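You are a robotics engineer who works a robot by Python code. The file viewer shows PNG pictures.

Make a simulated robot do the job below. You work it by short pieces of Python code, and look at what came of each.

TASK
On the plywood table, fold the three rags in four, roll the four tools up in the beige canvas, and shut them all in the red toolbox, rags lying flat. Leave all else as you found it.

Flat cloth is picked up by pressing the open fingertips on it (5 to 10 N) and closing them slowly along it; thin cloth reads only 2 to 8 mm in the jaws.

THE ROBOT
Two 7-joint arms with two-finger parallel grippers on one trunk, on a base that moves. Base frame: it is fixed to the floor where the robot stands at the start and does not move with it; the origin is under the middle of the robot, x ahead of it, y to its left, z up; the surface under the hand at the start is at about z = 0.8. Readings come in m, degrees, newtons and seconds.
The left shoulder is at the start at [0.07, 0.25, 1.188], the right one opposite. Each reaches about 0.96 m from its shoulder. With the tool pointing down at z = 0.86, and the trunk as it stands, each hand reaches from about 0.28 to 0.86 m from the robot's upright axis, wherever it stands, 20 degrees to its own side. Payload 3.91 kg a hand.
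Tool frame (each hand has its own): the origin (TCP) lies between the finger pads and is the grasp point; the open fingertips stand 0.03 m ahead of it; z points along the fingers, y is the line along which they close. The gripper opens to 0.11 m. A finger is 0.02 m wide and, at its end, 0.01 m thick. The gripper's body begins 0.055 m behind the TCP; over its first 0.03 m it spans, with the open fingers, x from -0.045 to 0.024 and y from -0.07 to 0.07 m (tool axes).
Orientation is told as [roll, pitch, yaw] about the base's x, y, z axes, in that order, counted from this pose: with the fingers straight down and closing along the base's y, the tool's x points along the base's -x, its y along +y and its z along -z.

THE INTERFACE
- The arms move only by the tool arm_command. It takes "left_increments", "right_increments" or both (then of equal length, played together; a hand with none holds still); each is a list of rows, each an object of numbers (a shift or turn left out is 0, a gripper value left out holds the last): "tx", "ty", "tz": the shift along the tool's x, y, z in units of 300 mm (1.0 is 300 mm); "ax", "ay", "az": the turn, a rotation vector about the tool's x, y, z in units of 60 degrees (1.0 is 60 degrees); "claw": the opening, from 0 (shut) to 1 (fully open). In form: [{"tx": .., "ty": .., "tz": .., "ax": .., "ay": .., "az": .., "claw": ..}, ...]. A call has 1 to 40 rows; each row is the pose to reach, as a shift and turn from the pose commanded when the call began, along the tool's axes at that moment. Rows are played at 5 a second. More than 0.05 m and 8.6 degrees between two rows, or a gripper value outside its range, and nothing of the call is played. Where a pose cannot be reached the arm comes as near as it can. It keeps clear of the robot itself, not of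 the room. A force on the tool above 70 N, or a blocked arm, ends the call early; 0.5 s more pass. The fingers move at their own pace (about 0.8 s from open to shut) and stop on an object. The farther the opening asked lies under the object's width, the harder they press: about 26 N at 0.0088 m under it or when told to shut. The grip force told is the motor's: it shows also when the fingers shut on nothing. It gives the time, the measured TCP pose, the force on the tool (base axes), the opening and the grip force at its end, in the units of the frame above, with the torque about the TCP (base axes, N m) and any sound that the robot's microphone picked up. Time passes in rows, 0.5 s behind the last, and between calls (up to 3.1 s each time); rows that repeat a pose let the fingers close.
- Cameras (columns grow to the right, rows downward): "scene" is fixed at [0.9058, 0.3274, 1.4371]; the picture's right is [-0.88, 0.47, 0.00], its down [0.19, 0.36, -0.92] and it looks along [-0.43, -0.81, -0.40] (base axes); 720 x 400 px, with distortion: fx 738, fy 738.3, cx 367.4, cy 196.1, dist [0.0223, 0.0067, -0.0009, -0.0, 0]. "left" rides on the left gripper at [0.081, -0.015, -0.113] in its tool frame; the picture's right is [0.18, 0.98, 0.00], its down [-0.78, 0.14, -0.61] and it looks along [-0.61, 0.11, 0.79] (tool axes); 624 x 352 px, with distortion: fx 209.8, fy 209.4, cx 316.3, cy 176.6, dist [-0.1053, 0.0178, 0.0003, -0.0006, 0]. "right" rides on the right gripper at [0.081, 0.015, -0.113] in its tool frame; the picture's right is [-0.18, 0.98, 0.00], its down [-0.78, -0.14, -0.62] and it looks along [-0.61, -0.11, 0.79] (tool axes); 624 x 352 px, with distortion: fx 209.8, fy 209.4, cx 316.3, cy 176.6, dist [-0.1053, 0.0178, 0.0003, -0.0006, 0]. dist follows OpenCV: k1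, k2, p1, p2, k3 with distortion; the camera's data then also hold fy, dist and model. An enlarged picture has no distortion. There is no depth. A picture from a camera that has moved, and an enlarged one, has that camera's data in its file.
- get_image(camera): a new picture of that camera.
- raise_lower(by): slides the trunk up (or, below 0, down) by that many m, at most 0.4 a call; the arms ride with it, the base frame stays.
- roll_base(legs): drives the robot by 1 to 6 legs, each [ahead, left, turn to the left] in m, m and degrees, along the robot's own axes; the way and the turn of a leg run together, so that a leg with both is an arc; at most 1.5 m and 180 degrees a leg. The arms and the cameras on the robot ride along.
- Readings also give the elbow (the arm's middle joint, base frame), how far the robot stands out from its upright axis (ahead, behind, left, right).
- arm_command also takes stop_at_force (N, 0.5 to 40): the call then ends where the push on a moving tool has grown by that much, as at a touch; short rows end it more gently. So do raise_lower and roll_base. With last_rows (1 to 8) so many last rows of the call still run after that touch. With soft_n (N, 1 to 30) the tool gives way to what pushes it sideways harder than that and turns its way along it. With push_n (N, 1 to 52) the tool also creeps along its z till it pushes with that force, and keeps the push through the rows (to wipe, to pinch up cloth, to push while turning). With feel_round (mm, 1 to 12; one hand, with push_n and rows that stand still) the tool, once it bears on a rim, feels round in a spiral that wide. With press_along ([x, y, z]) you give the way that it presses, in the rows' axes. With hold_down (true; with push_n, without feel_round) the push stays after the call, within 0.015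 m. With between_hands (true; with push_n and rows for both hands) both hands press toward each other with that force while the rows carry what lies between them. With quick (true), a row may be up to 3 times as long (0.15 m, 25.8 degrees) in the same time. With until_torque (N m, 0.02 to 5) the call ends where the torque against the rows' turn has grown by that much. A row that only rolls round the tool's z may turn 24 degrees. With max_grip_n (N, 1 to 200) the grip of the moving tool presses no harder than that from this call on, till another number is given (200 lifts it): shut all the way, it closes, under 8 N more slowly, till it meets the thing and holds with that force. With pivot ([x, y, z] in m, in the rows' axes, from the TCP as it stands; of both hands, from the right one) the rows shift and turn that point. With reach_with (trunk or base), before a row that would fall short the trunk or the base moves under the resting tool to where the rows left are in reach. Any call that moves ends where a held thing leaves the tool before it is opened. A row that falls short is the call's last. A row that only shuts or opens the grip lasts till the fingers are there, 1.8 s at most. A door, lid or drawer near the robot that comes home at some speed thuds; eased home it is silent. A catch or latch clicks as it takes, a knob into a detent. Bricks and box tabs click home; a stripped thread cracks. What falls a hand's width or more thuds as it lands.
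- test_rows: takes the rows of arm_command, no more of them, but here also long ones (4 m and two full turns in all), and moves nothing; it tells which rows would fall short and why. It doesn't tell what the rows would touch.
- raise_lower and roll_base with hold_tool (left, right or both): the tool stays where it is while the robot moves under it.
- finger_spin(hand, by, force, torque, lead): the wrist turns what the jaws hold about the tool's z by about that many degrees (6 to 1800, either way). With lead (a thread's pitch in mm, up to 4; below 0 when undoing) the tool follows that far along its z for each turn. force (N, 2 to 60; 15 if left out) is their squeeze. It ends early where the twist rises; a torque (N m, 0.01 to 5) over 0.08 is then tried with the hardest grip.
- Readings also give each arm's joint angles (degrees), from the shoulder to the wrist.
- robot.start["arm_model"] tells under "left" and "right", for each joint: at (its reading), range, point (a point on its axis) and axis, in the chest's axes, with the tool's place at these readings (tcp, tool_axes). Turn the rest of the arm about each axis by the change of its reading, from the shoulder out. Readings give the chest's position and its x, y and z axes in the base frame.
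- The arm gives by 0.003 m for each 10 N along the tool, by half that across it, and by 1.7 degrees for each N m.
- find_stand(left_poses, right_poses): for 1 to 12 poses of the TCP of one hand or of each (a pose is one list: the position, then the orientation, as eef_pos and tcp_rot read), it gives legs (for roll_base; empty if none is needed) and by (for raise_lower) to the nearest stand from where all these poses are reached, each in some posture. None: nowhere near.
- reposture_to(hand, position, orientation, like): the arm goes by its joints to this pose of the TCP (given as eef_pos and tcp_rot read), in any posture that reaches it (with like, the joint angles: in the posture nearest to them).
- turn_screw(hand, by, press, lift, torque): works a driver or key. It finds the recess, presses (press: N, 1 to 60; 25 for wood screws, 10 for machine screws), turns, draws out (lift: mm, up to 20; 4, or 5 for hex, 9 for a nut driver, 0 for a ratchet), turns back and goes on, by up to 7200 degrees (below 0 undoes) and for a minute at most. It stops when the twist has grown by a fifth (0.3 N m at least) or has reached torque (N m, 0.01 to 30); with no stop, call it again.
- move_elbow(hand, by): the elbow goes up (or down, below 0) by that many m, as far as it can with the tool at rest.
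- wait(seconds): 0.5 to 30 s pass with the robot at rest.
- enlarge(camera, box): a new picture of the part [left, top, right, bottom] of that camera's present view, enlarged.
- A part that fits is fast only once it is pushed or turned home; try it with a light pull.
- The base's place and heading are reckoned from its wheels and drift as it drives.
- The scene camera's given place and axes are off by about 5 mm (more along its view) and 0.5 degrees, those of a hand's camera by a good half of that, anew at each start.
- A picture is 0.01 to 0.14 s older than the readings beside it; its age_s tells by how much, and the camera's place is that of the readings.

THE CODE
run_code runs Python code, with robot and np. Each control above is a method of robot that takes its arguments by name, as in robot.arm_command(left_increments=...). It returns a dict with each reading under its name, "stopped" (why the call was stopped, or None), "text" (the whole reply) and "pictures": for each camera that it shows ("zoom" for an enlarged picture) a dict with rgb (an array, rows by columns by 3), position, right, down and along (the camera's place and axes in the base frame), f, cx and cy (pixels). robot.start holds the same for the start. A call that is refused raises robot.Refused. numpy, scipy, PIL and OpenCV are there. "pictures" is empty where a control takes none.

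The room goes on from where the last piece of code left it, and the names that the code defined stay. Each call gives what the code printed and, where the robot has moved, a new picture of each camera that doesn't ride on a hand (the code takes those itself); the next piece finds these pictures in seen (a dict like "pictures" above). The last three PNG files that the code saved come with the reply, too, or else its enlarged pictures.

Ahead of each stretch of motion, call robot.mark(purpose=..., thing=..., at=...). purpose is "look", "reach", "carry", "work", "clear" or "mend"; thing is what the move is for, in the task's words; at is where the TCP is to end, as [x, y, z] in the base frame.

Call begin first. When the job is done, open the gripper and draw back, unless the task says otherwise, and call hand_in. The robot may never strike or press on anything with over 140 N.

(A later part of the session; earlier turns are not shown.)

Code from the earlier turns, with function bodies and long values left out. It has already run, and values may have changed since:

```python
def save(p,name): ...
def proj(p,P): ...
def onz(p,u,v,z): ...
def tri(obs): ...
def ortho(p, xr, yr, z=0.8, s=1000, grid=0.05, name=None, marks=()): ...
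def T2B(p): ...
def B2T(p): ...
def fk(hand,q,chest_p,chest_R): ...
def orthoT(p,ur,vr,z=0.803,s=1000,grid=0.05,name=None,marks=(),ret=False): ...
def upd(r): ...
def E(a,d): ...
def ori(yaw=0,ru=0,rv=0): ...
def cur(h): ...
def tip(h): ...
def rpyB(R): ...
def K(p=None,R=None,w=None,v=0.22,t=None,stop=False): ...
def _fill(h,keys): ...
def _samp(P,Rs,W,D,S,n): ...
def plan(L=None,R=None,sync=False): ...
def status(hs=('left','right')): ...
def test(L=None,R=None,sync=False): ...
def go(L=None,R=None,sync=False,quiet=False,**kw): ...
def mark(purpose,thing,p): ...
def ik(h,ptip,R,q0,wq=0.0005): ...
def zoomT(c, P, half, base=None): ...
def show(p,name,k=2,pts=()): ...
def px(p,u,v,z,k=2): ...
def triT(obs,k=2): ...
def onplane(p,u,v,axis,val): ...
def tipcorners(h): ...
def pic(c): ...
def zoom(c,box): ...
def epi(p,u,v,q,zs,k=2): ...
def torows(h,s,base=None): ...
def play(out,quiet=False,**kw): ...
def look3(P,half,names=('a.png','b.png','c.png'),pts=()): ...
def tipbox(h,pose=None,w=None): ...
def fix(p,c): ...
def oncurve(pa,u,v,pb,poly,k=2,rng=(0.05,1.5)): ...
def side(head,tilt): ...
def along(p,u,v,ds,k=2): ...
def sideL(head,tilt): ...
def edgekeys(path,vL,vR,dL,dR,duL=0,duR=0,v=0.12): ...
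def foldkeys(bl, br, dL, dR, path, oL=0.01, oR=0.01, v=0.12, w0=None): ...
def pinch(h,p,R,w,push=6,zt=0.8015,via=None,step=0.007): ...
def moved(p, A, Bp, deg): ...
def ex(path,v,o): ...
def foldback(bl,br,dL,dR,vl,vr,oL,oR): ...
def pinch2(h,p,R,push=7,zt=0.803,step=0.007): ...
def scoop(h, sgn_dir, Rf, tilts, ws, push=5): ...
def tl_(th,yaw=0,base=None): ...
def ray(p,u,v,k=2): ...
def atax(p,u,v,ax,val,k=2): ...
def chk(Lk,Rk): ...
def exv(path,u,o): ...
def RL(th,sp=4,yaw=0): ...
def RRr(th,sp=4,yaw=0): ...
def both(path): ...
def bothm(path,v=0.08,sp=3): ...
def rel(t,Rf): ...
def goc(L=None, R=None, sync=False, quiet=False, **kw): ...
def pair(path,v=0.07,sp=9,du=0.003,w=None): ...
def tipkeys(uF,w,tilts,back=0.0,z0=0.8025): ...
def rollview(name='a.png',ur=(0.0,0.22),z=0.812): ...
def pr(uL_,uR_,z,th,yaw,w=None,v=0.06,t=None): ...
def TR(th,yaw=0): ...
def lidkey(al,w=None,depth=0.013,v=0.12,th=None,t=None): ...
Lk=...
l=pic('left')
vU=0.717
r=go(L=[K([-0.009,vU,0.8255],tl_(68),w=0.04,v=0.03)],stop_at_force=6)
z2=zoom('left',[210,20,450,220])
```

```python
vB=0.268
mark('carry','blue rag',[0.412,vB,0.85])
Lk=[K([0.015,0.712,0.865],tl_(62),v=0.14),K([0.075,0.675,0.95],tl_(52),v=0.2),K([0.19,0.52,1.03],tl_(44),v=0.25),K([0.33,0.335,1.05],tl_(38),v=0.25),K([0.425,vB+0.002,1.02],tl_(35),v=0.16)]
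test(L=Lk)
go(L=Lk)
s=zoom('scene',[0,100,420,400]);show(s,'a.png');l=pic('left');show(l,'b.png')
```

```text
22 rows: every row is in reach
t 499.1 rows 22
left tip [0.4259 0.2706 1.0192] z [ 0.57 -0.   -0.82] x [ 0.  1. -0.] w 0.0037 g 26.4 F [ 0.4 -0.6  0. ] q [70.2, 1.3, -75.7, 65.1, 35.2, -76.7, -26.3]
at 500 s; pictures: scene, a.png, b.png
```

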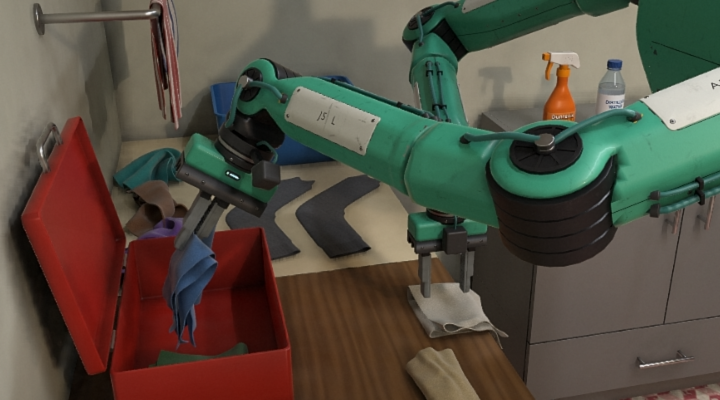

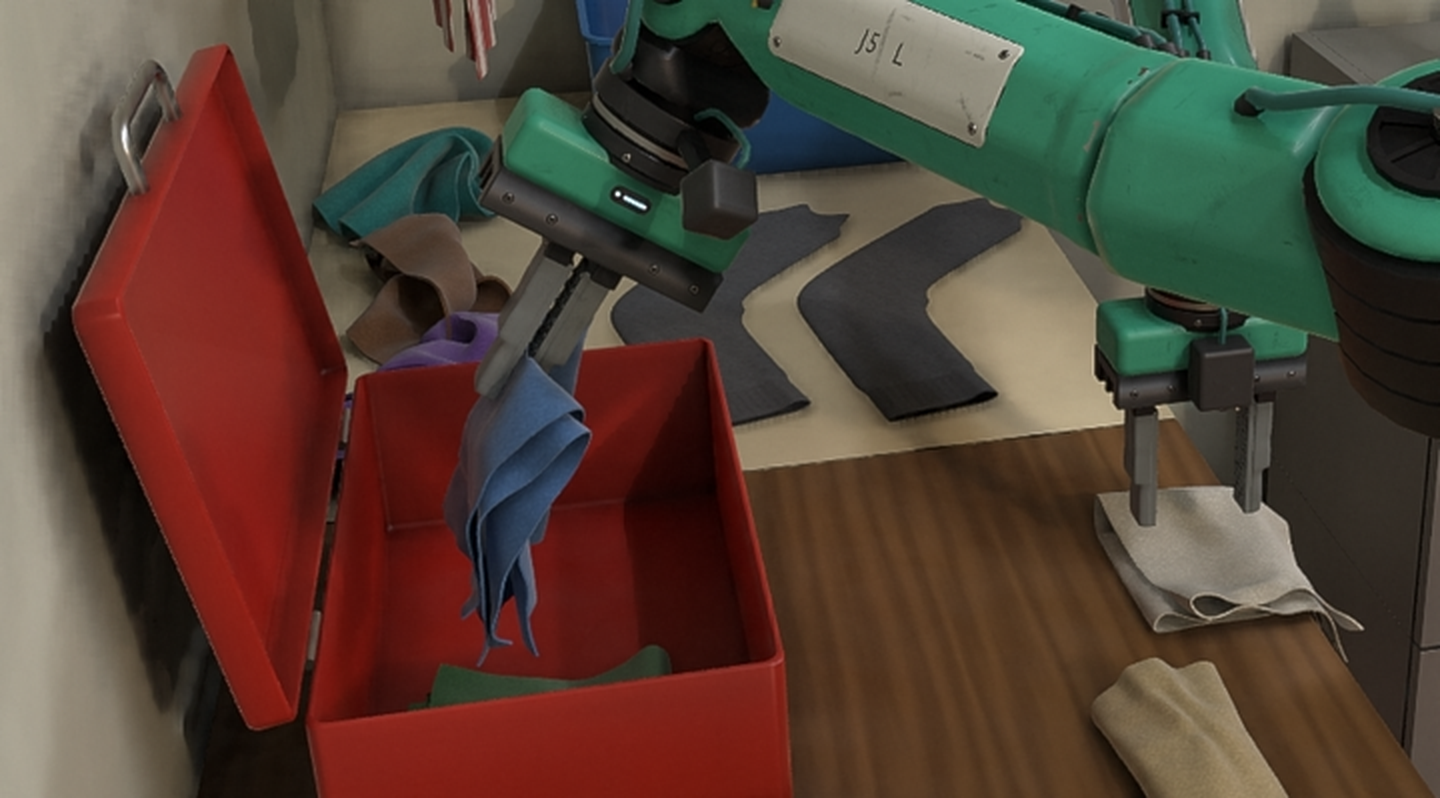

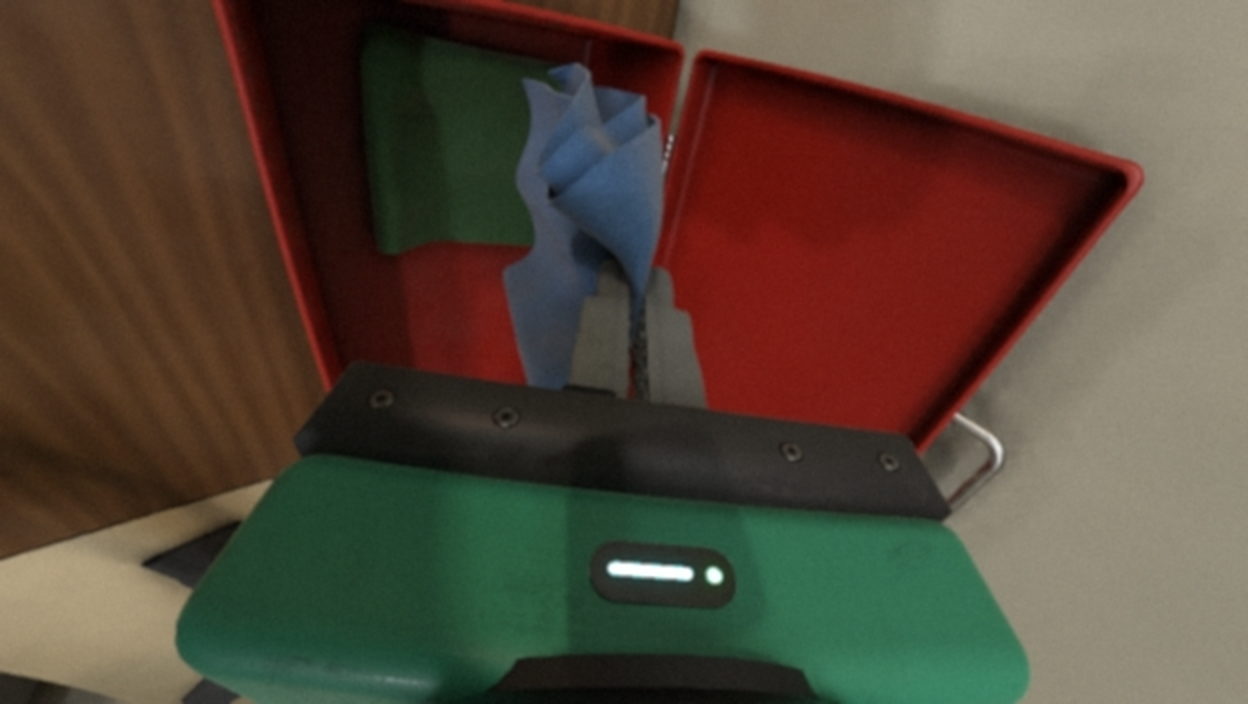

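```python
Lk=[K([0.457,vB,0.995],tl_(39),v=0.11),K([0.484,vB,0.964],tl_(42),v=0.09),K([0.484,vB,0.937],tl_(42),v=0.07),K([0.472,vB,0.915],tl_(39),v=0.07),K([0.451,vB,0.891],tl_(31),v=0.07),K([0.427,vB,0.868],tl_(22),v=0.07),K([0.404,vB,0.852],tl_(14),v=0.06)]
test(L=Lk)
go(L=Lk)
s=zoom('scene',[60,200,340,400]);show(s,'a.png');l=pic('left');show(l,'b.png');zg=zoom('left',[260,30,460,220]);show(zg,'c.png')
```

```text
19 rows: every row is in reach
t 504.3 rows 19
left tip [0.4038 0.2671 0.852 ] z [ 0.24  0.   -0.97] x [-0.  1.  0.] w 0.0035 g 25.7 F [ 0.3 -0.2 -0.1] q [63.0, -11.2, -71.9, 32.2, 46.3, -69.3, -44.4]
at 504 s; pictures: scene, a.png, b.png, c.png
```

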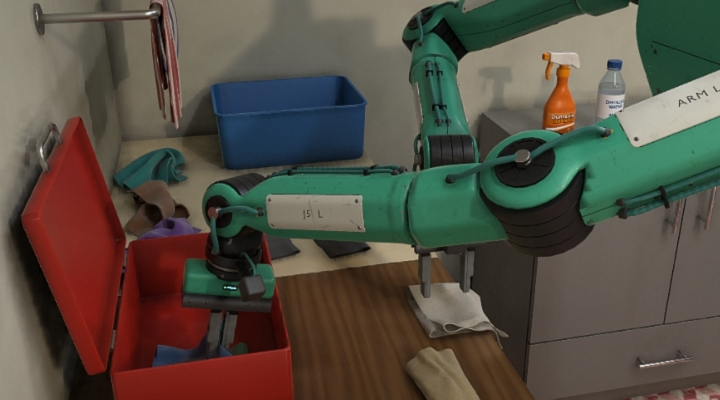

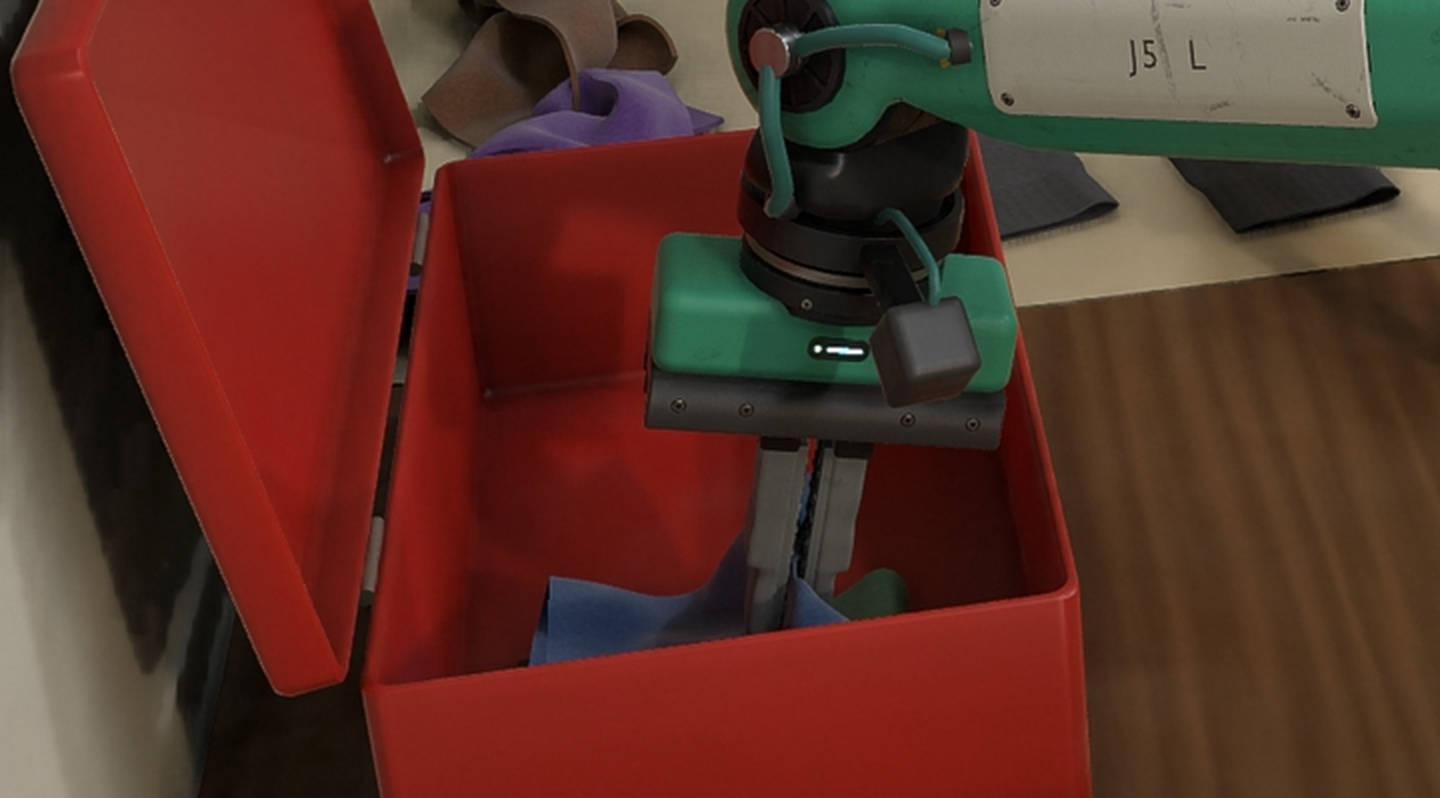

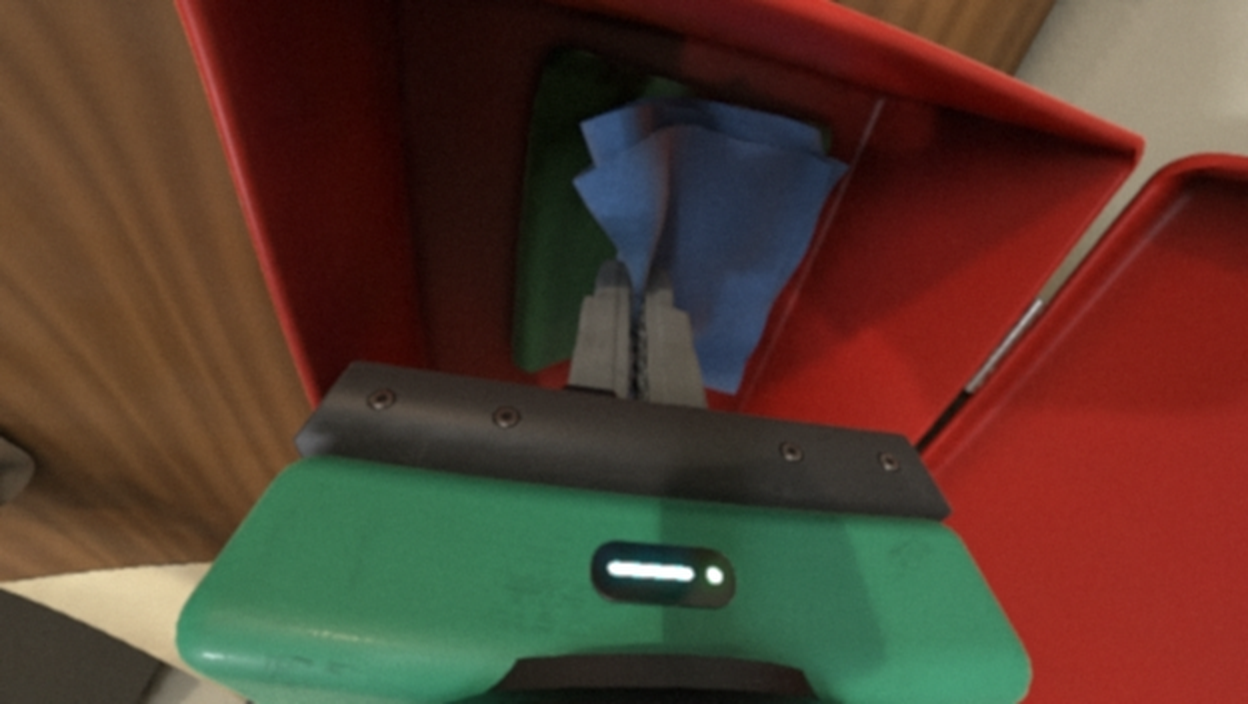

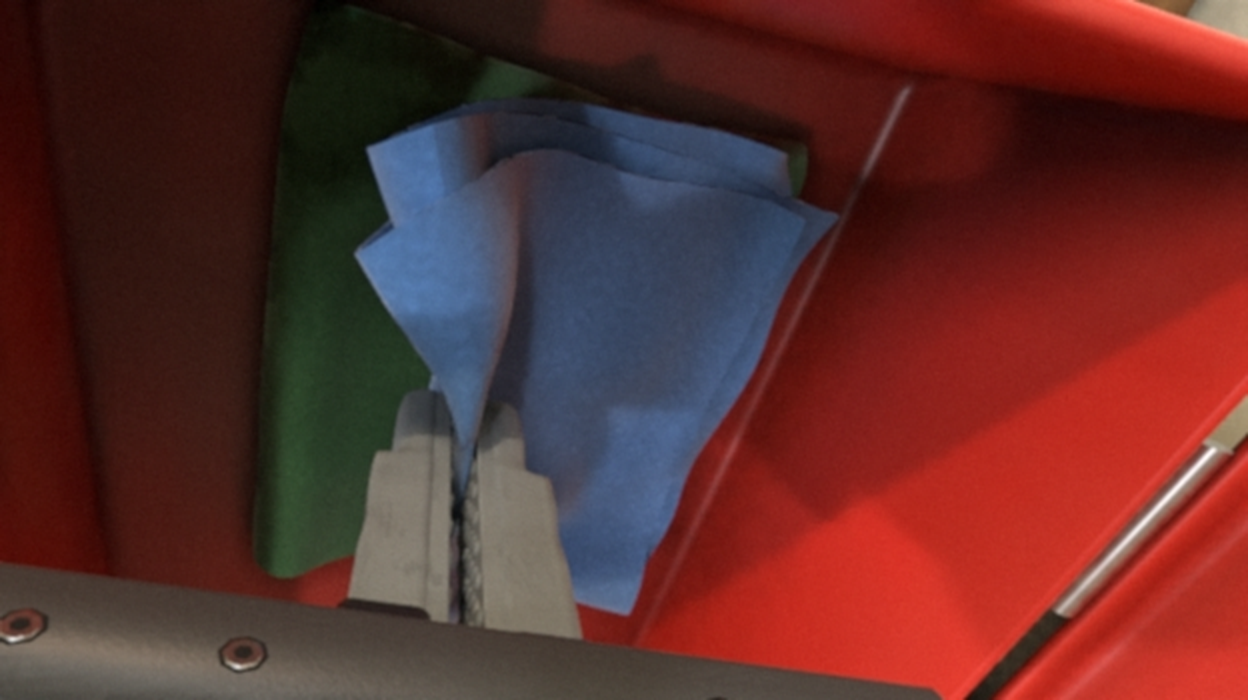

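```python
mark('clear','blue rag',[0.35,0.285,0.965])
Lk=[K([0.401,vB,0.855],tl_(16),w=0.022,t=0.4),K([0.392,vB,0.864],tl_(20),w=0.04,t=0.4),K([0.378,vB,0.892],tl_(23),w=0.045,v=0.08),K([0.35,0.285,0.968],tl_(24),w=0.05,v=0.16)]
go(L=Lk)
s=zoom('scene',[60,200,340,400]);show(s,'a.png');zg=zoom('left',[250,20,400,170]);show(zg,'b.png')
```

```text
t 507.5 rows 10
left tip [0.3496 0.2861 0.9681] z [ 0.4  -0.   -0.91] x [-0.    1.   -0.01] w 0.049 g 0.0 F [ 0.2 -0.5 -0.2] q [65.0, 5.6, -75.5, 74.9, 41.1, -83.9, -23.9]
at 508 s; pictures: scene, a.png, b.png
```

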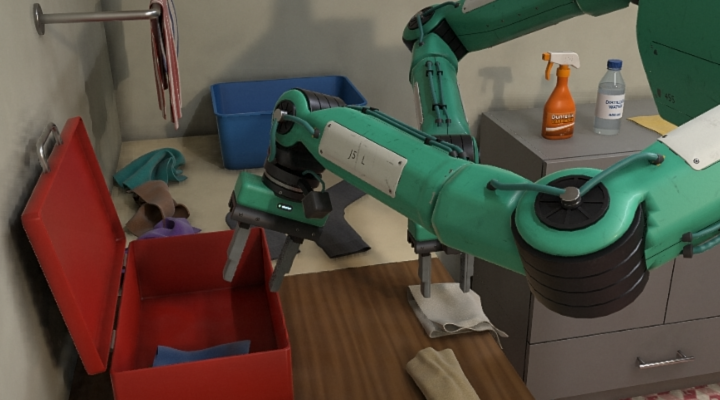

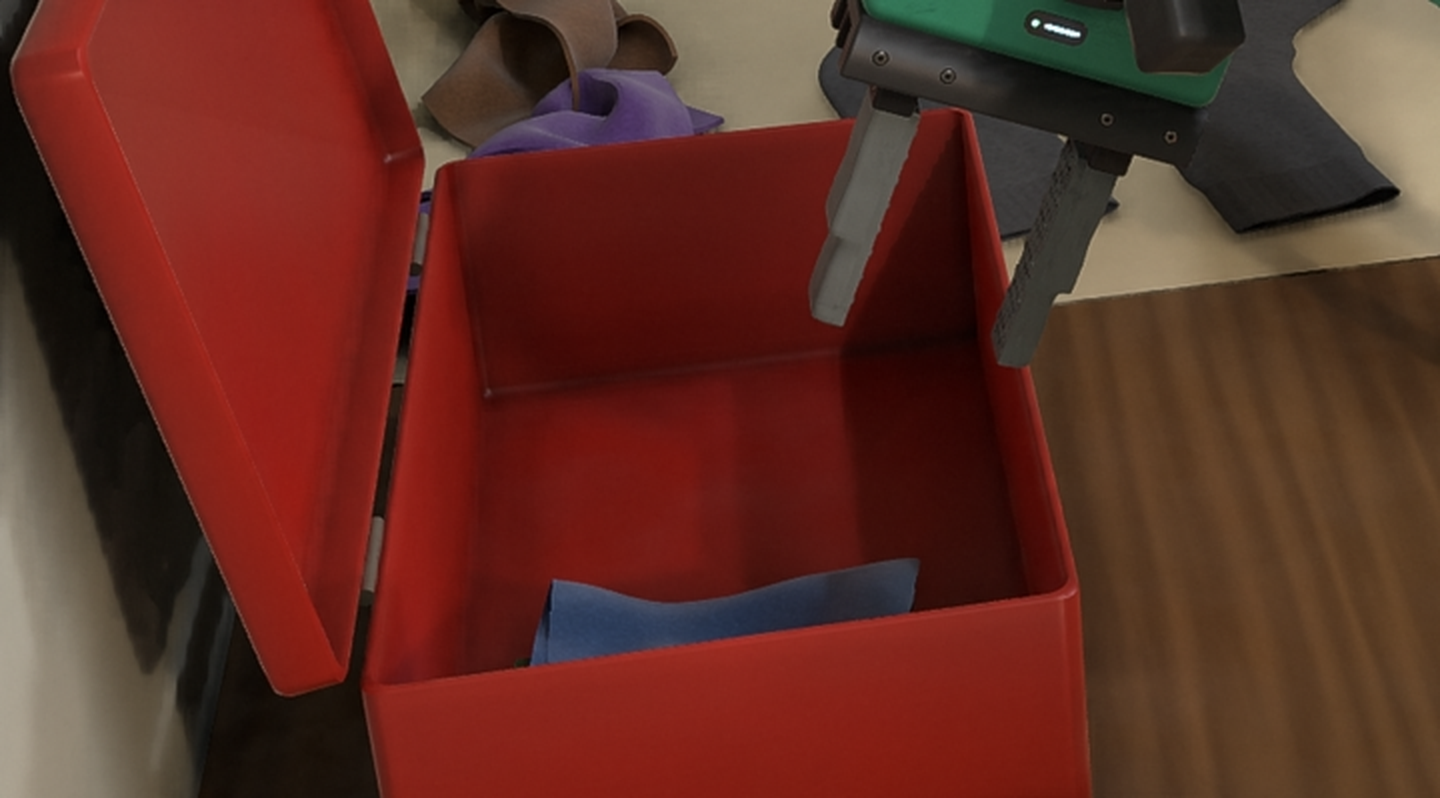

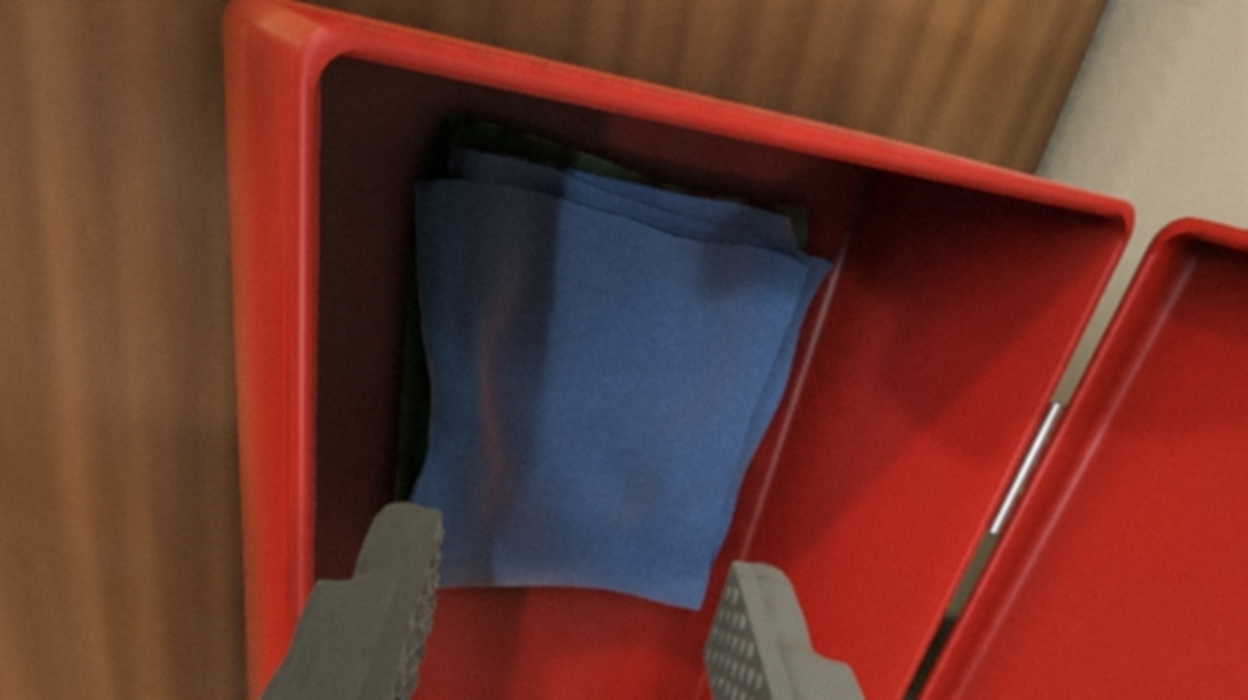

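```python
mark('reach','grey rag',[0.046,0.165,0.803])
Lk=[K([0.24,0.36,0.968],RL(14,5),v=0.22),K([0.105,0.456,0.92],RL(0,9),w=0.076,v=0.2)]
Rk=[K([0.046,0.165,0.814],TR(0),t=1.4)]
go(L=Lk,R=Rk)
r=go(R=[K([0.046,0.165,0.797],t=0.8)],stop_at_force=3)
s=zoom('scene',[360,230,600,400]);show(s,'a.png');l=pic('left');show(l,'b.png')
```

```text
t 510.1 rows 10
left tip [0.1053 0.4569 0.9194] z [ 0.   -0.15 -0.99] x [ 0.    0.99 -0.15] w 0.0732 g 0.0 F [ 0.4 -0.2 -0.4] q [46.9, 38.7, -69.1, 117.7, 59.8, -88.6, -19.0]
right tip [0.0462 0.1659 0.8134] z [-0. -0. -1.] x [ 0. -1.  0.] w 0.0525 g 0.0 F [-0.1 -0.4  0. ] q [54.7, 45.9, -97.0, 117.1, 52.0, -74.5, -12.2]
STOPPED: stopped in row 4 (right hand): the force on the tool changed by as much as was asked; the commanded pose now lies on the row's line, as far along as t
t 511.5 rows 4
right tip [0.0458 0.1652 0.8032] z [-0. -0. -1.] x [ 0. -1.  0.] w 0.0525 g 0.1 F [-0.2 -0.6  1.3] q [53.8, 45.5, -97.2, 115.9, 51.2, -73.6, -12.5]
at 512 s; pictures: scene, a.png, b.png
```

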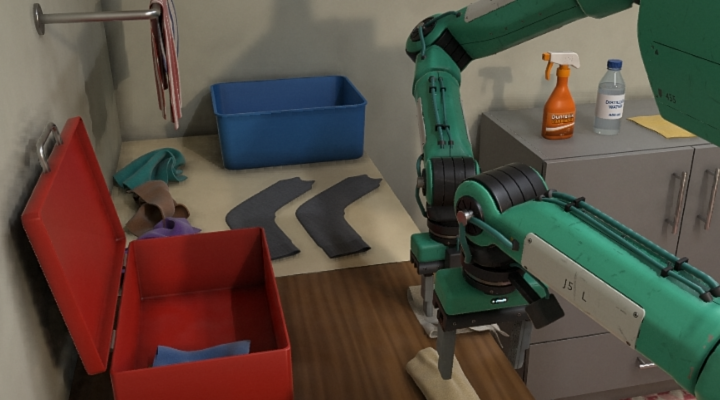

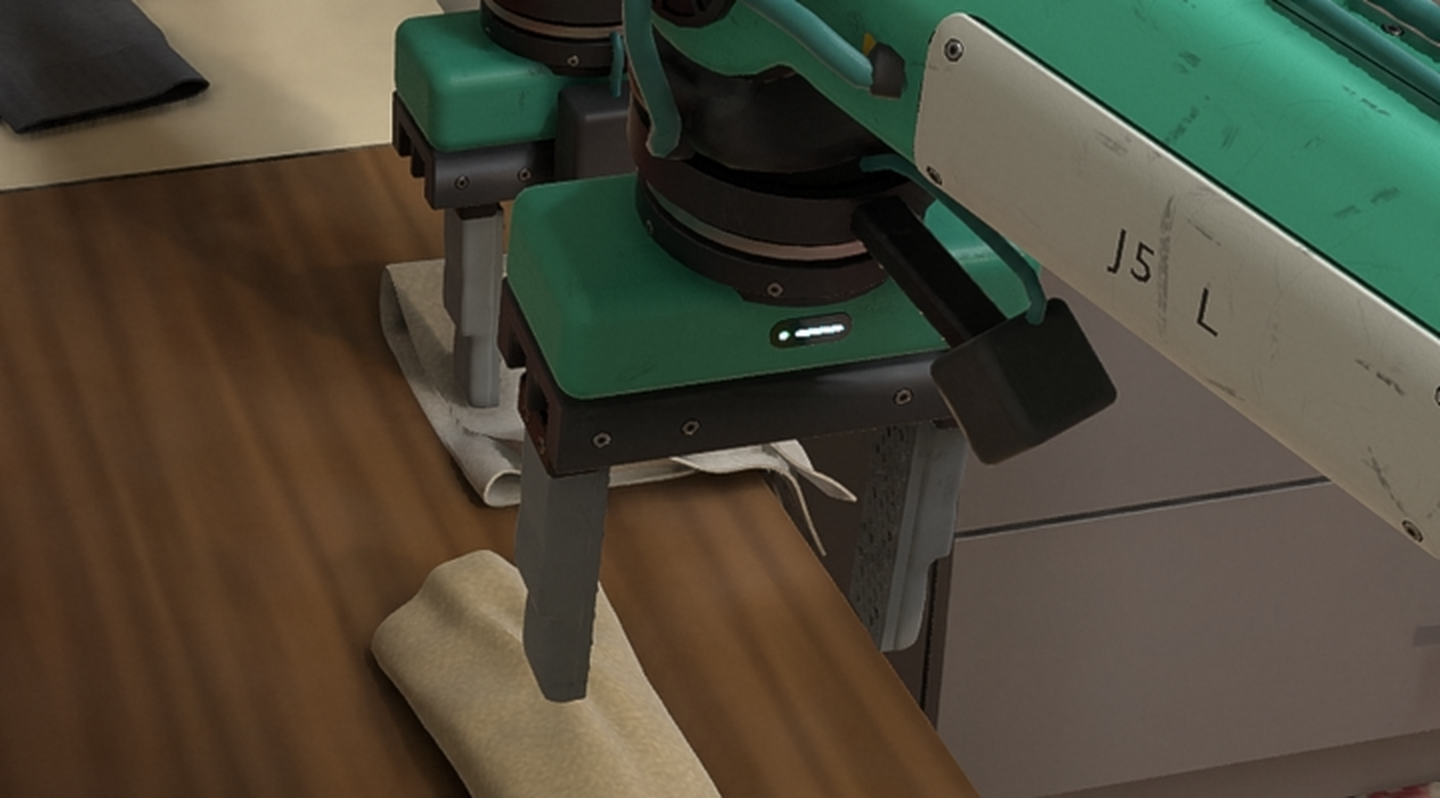

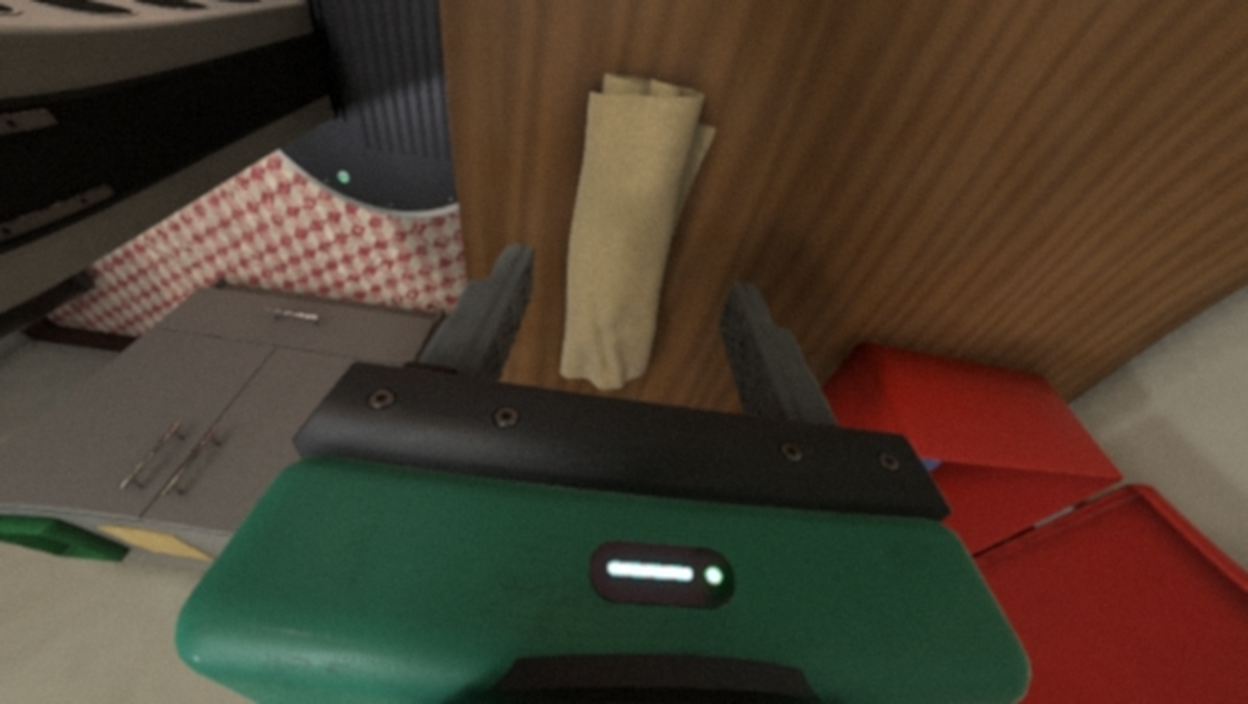

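```python
mark('work','grey rag',[0.07,0.145,0.803])
z0=tip('right')[2]
Rk=[K([0.046,0.165,z0],ori(90),t=0.5,stop=True),K([0.088,0.160,z0],ori(88),v=0.06),K([0.102,0.149,z0],ori(62)),K([0.096,0.145,z0],ori(28)),K([0.075,0.145,z0],ori(0))]
test(R=Rk)
go(R=Rk,push_n=8)
r_=pic('right');show(r_,'a.png');l=pic('left');show(l,'b.png');s=zoom('scene',[360,230,600,400]);show(s,'c.png')
```

```text
21 rows: every row is in reach
t 517.0 rows 21
right tip [0.0759 0.1449 0.8023] z [ 0.01 -0.   -1.  ] x [-1.   -0.   -0.01] w 0.0522 g 0.0 F [ 1.9 -0.8  6.9] q [40.3, 46.4, -77.8, 112.4, 49.0, -80.1, 65.4]
at 517 s; pictures: scene, a.png, b.png, c.png
```

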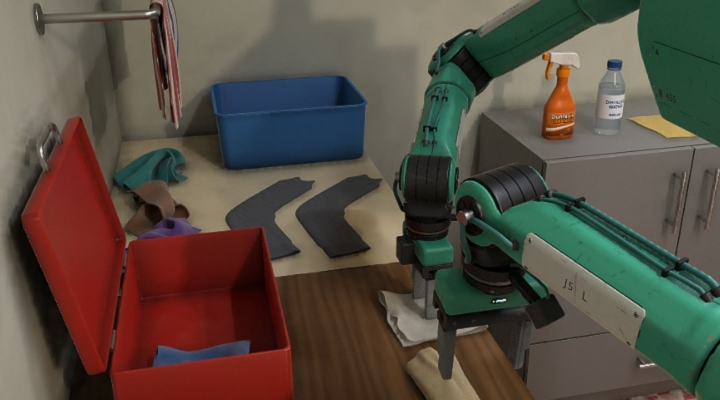

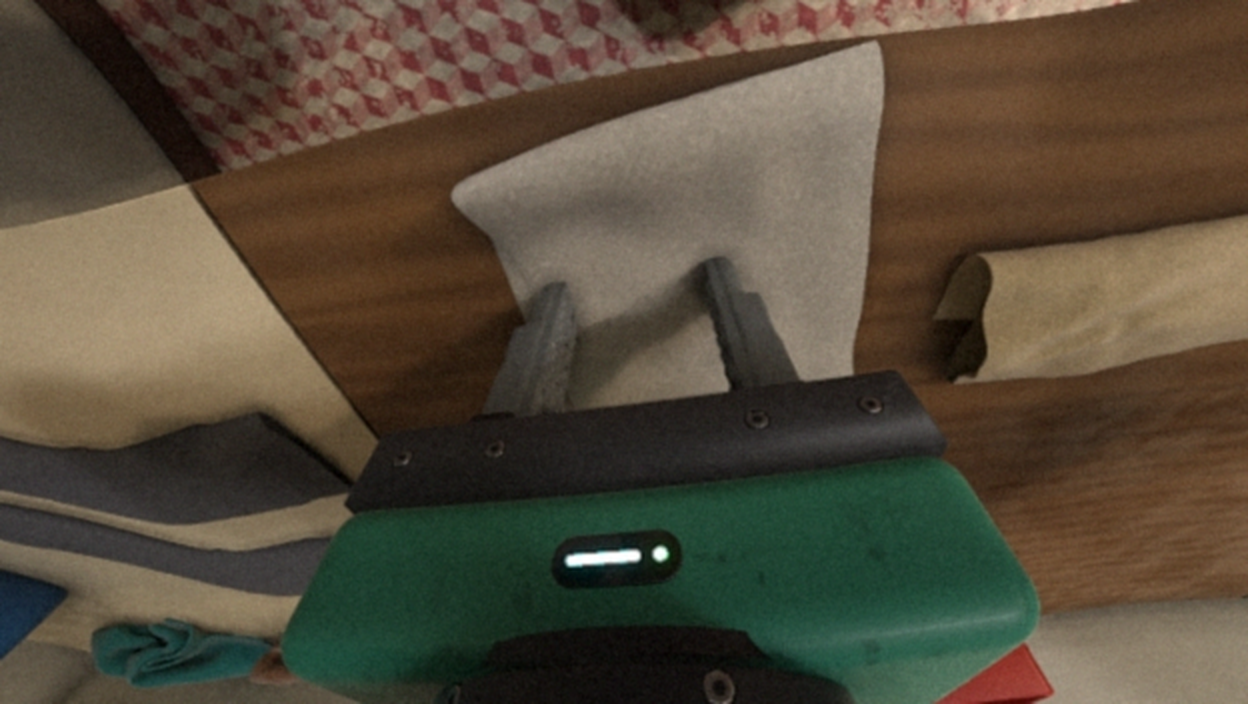

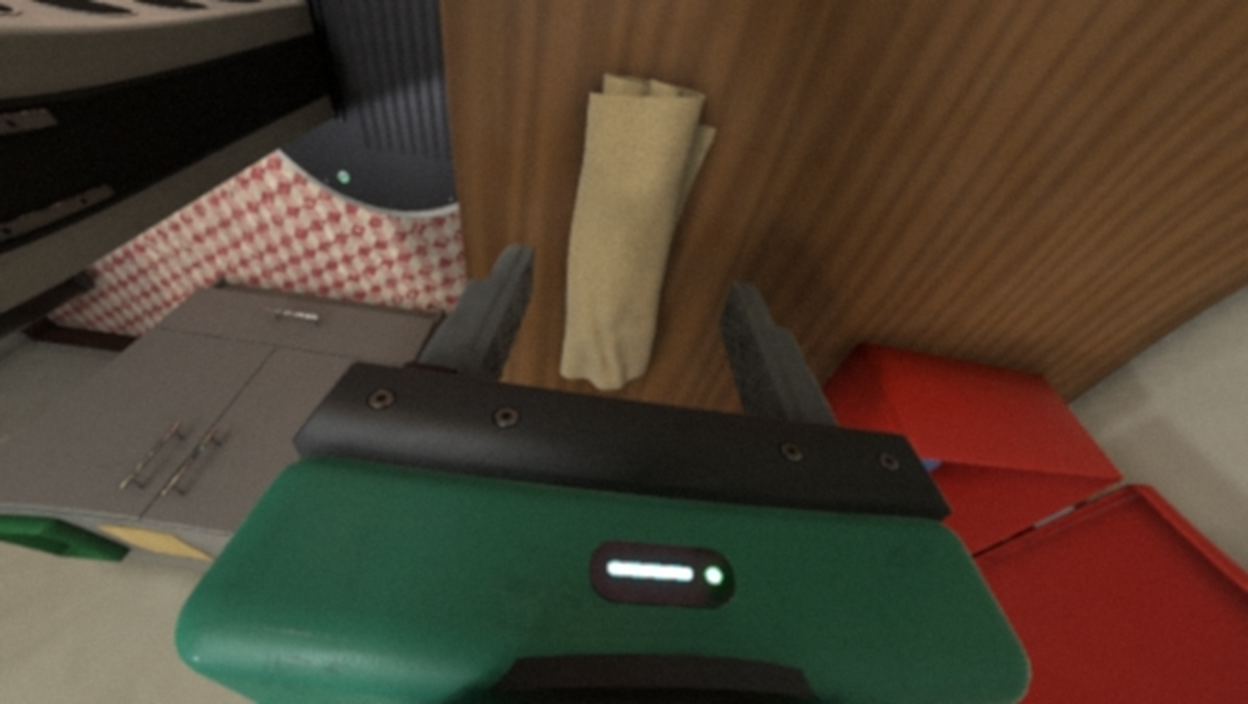

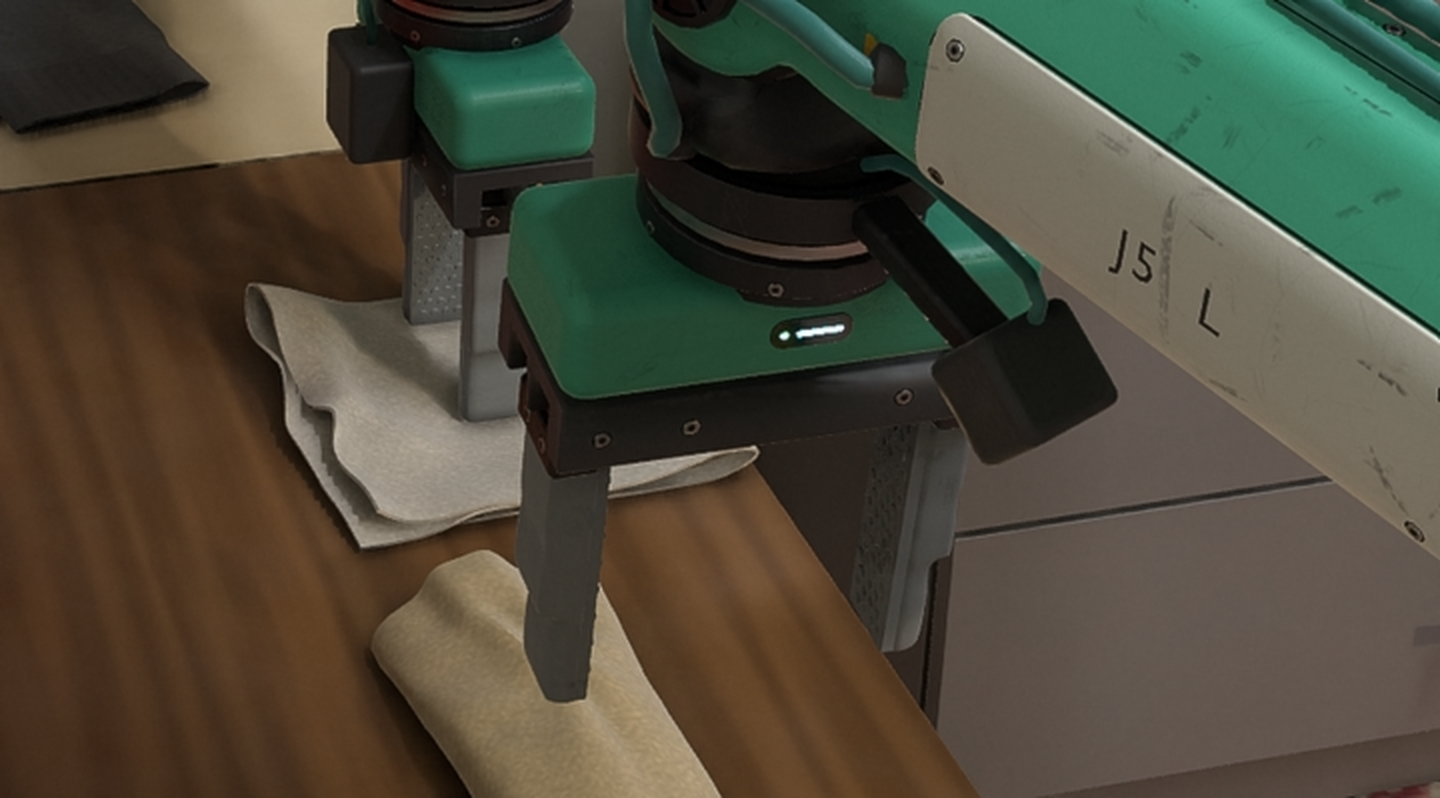

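```python
P=[px(r_,*q,0.812) for q in [(455,190),(560,140),(660,108),(770,73),(878,42)]]
for p in P: print(p.round(3))
a=np.degrees(np.arctan2(P[0][0]-P[-1][0],P[-1][1]-P[0][1]));print('skew',a, 'edge',px(r_,600,77,0.7995).round(4))
t0=tip('right');R2=E('z',-a)[:2,:2]
Q=np.array([R2@(p[:2]-t0[:2]) for p in P]);print(Q.round(3))
ut=-0.035-Q[:,0].mean();print('ut',ut)
```

```text
[0.021 0.095 0.812]
[0.014 0.132 0.812]
[0.01  0.162 0.812]
[0.006 0.193 0.812]
[0.002 0.223 0.812]
skew 8.637018054661365 edge [0.0001 0.1457 0.7995]
[[-0.062 -0.042]
 [-0.064 -0.004]
 [-0.062  0.027]
 [-0.062  0.058]
 [-0.062  0.088]]
ut 0.027221569707921653
at 517 s; pictures: none, as the robot has not moved
```

```python
vY=0.168
mark('work','grey rag',[0.027,0.145,0.803])
go(R=[K([0.026,0.145,t0[2]],ori(-8.5),v=0.07)],push_n=8)
r_=pic('right');show(r_,'a.png')
mark('reach','grey rag',[0.004,vY,0.797])
Rk=[K([0.026,0.147,0.848],ori(0),v=0.15),K([0.002,0.157,0.872],E('y',-12)@ori(48),w=0.052),K([-0.022,vY,0.865],TR(28,-5),w=0.052),K([-0.046,vY,0.83],TR(54)),K([-0.052,vY,0.80],TR(66),w=0.052)]
test(R=Rk)
go(R=Rk)
z1=zoom('right',[240,25,420,215]);show(z1,'b.png',pts=[(0.001,vY,0.7995),(0.001,vY,0.7775),(-0.033,vY,0.79),(-0.033,vY,0.815)])
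```

```text
t 518.6 rows 5
right tip [0.0263 0.1449 0.8021] z [-0.  0. -1.] x [-0.99  0.15  0.  ] w 0.0522 g 0.1 F [ 0.5 -0.7 10.9] q [35.2, 48.9, -77.0, 118.8, 45.0, -81.0, 77.5]
22 rows: every row is in reach
t 523.5 rows 22
right tip [-0.0536  0.1684  0.7975] z [ 0.91  0.   -0.41] x [ 0. -1. -0.] w 0.0525 g 0.1 F [-0.1 -0.9  0.5] q [26.8, 41.8, -118.7, 117.1, -54.2, -97.0, 26.7]
at 524 s; pictures: scene, a.png, b.png
```

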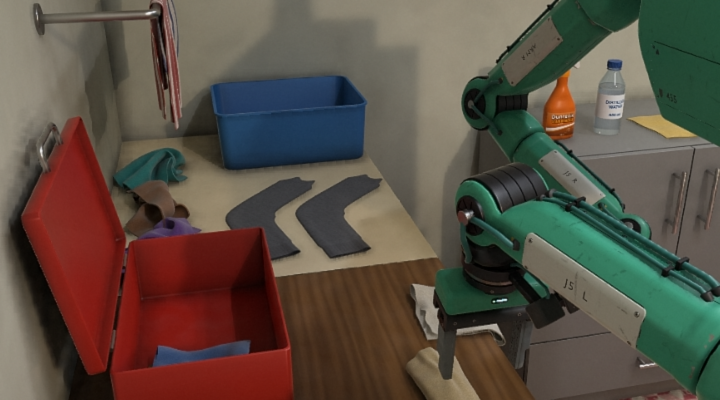

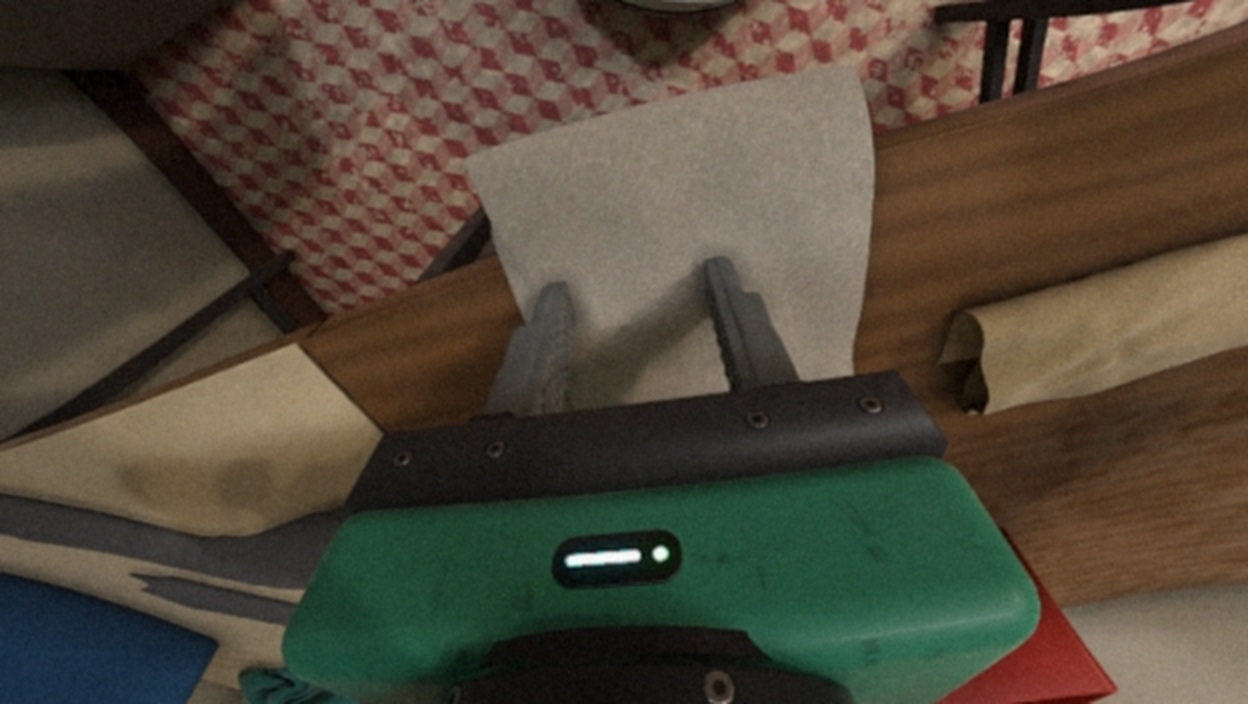

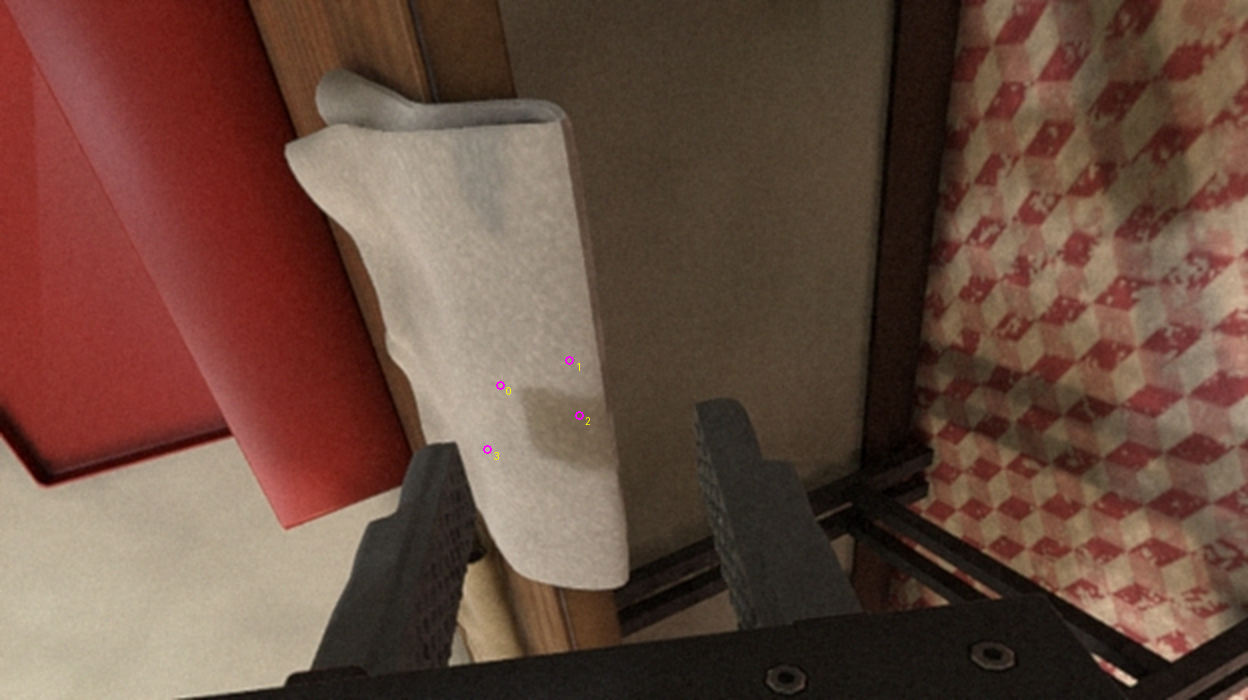

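```python
for q in [(570,115),(590,260),(610,420),(628,570)]: print('low',q,[atax(z1,*q,0,u) for u in(-0.032,-0.022)])
for q in [(355,245),(390,350),(425,430)]: print('sil',q,[atax(z1,*q,0,u) for u in(0.01,0.05,0.09)])
print('under',atax(z1,505,50,2,0.7775),atax(z1,620,620,2,0.7775),'top',atax(z1,420,50,2,0.7995),atax(z1,565,620,2,0.7995))
s=zoom('scene',[450,285,550,365]);show(s,'a.png',pts=[(-0.033,0.232,0.78),(-0.004,0.232,0.7995)])
print(triT([(z1,565,118),(r_,465,158)]),triT([(z1,625,578),(r_,855,68)]))
```

```text
low (570, 115) [array([-0.032 ,  0.105 ,  0.7793]), array([-0.022 ,  0.1061,  0.775 ])]
low (590, 260) [array([-0.032 ,  0.1333,  0.78  ]), array([-0.022 ,  0.1362,  0.7757])]
low (610, 420) [array([-0.032 ,  0.173 ,  0.7815]), array([-0.022 ,  0.1785,  0.7773])]
low (628, 570) [array([-0.032 ,  0.2226,  0.7836]), array([-0.022 ,  0.2312,  0.7796])]
sil (355, 245) [array([0.01  , 0.1246, 0.8242]), array([0.05  , 0.132 , 0.8198]), array([0.09  , 0.1395, 0.8154])]
sil (390, 350) [array([0.01  , 0.1519, 0.8246]), array([0.05  , 0.1648, 0.8203]), array([0.09  , 0.1778, 0.8159])]
sil (425, 430) [array([0.01  , 0.1772, 0.8227]), array([0.05  , 0.1952, 0.8179]), array([0.09  , 0.2133, 0.8132])]
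under [0.004  0.0932 0.7775] [-0.0002  0.2713  0.7775] top [-0.0052  0.0895  0.7995] [-0.005   0.2554  0.7995]
(array([-0.0414,  0.1023,  0.7855]), [[-3.5, -5.2], [2.2, -2.0]]) (array([-0.0232,  0.237 ,  0.7816]), [[0.9, 5.0], [-3.9, 4.0]])
at 524 s; pictures: a.png
```

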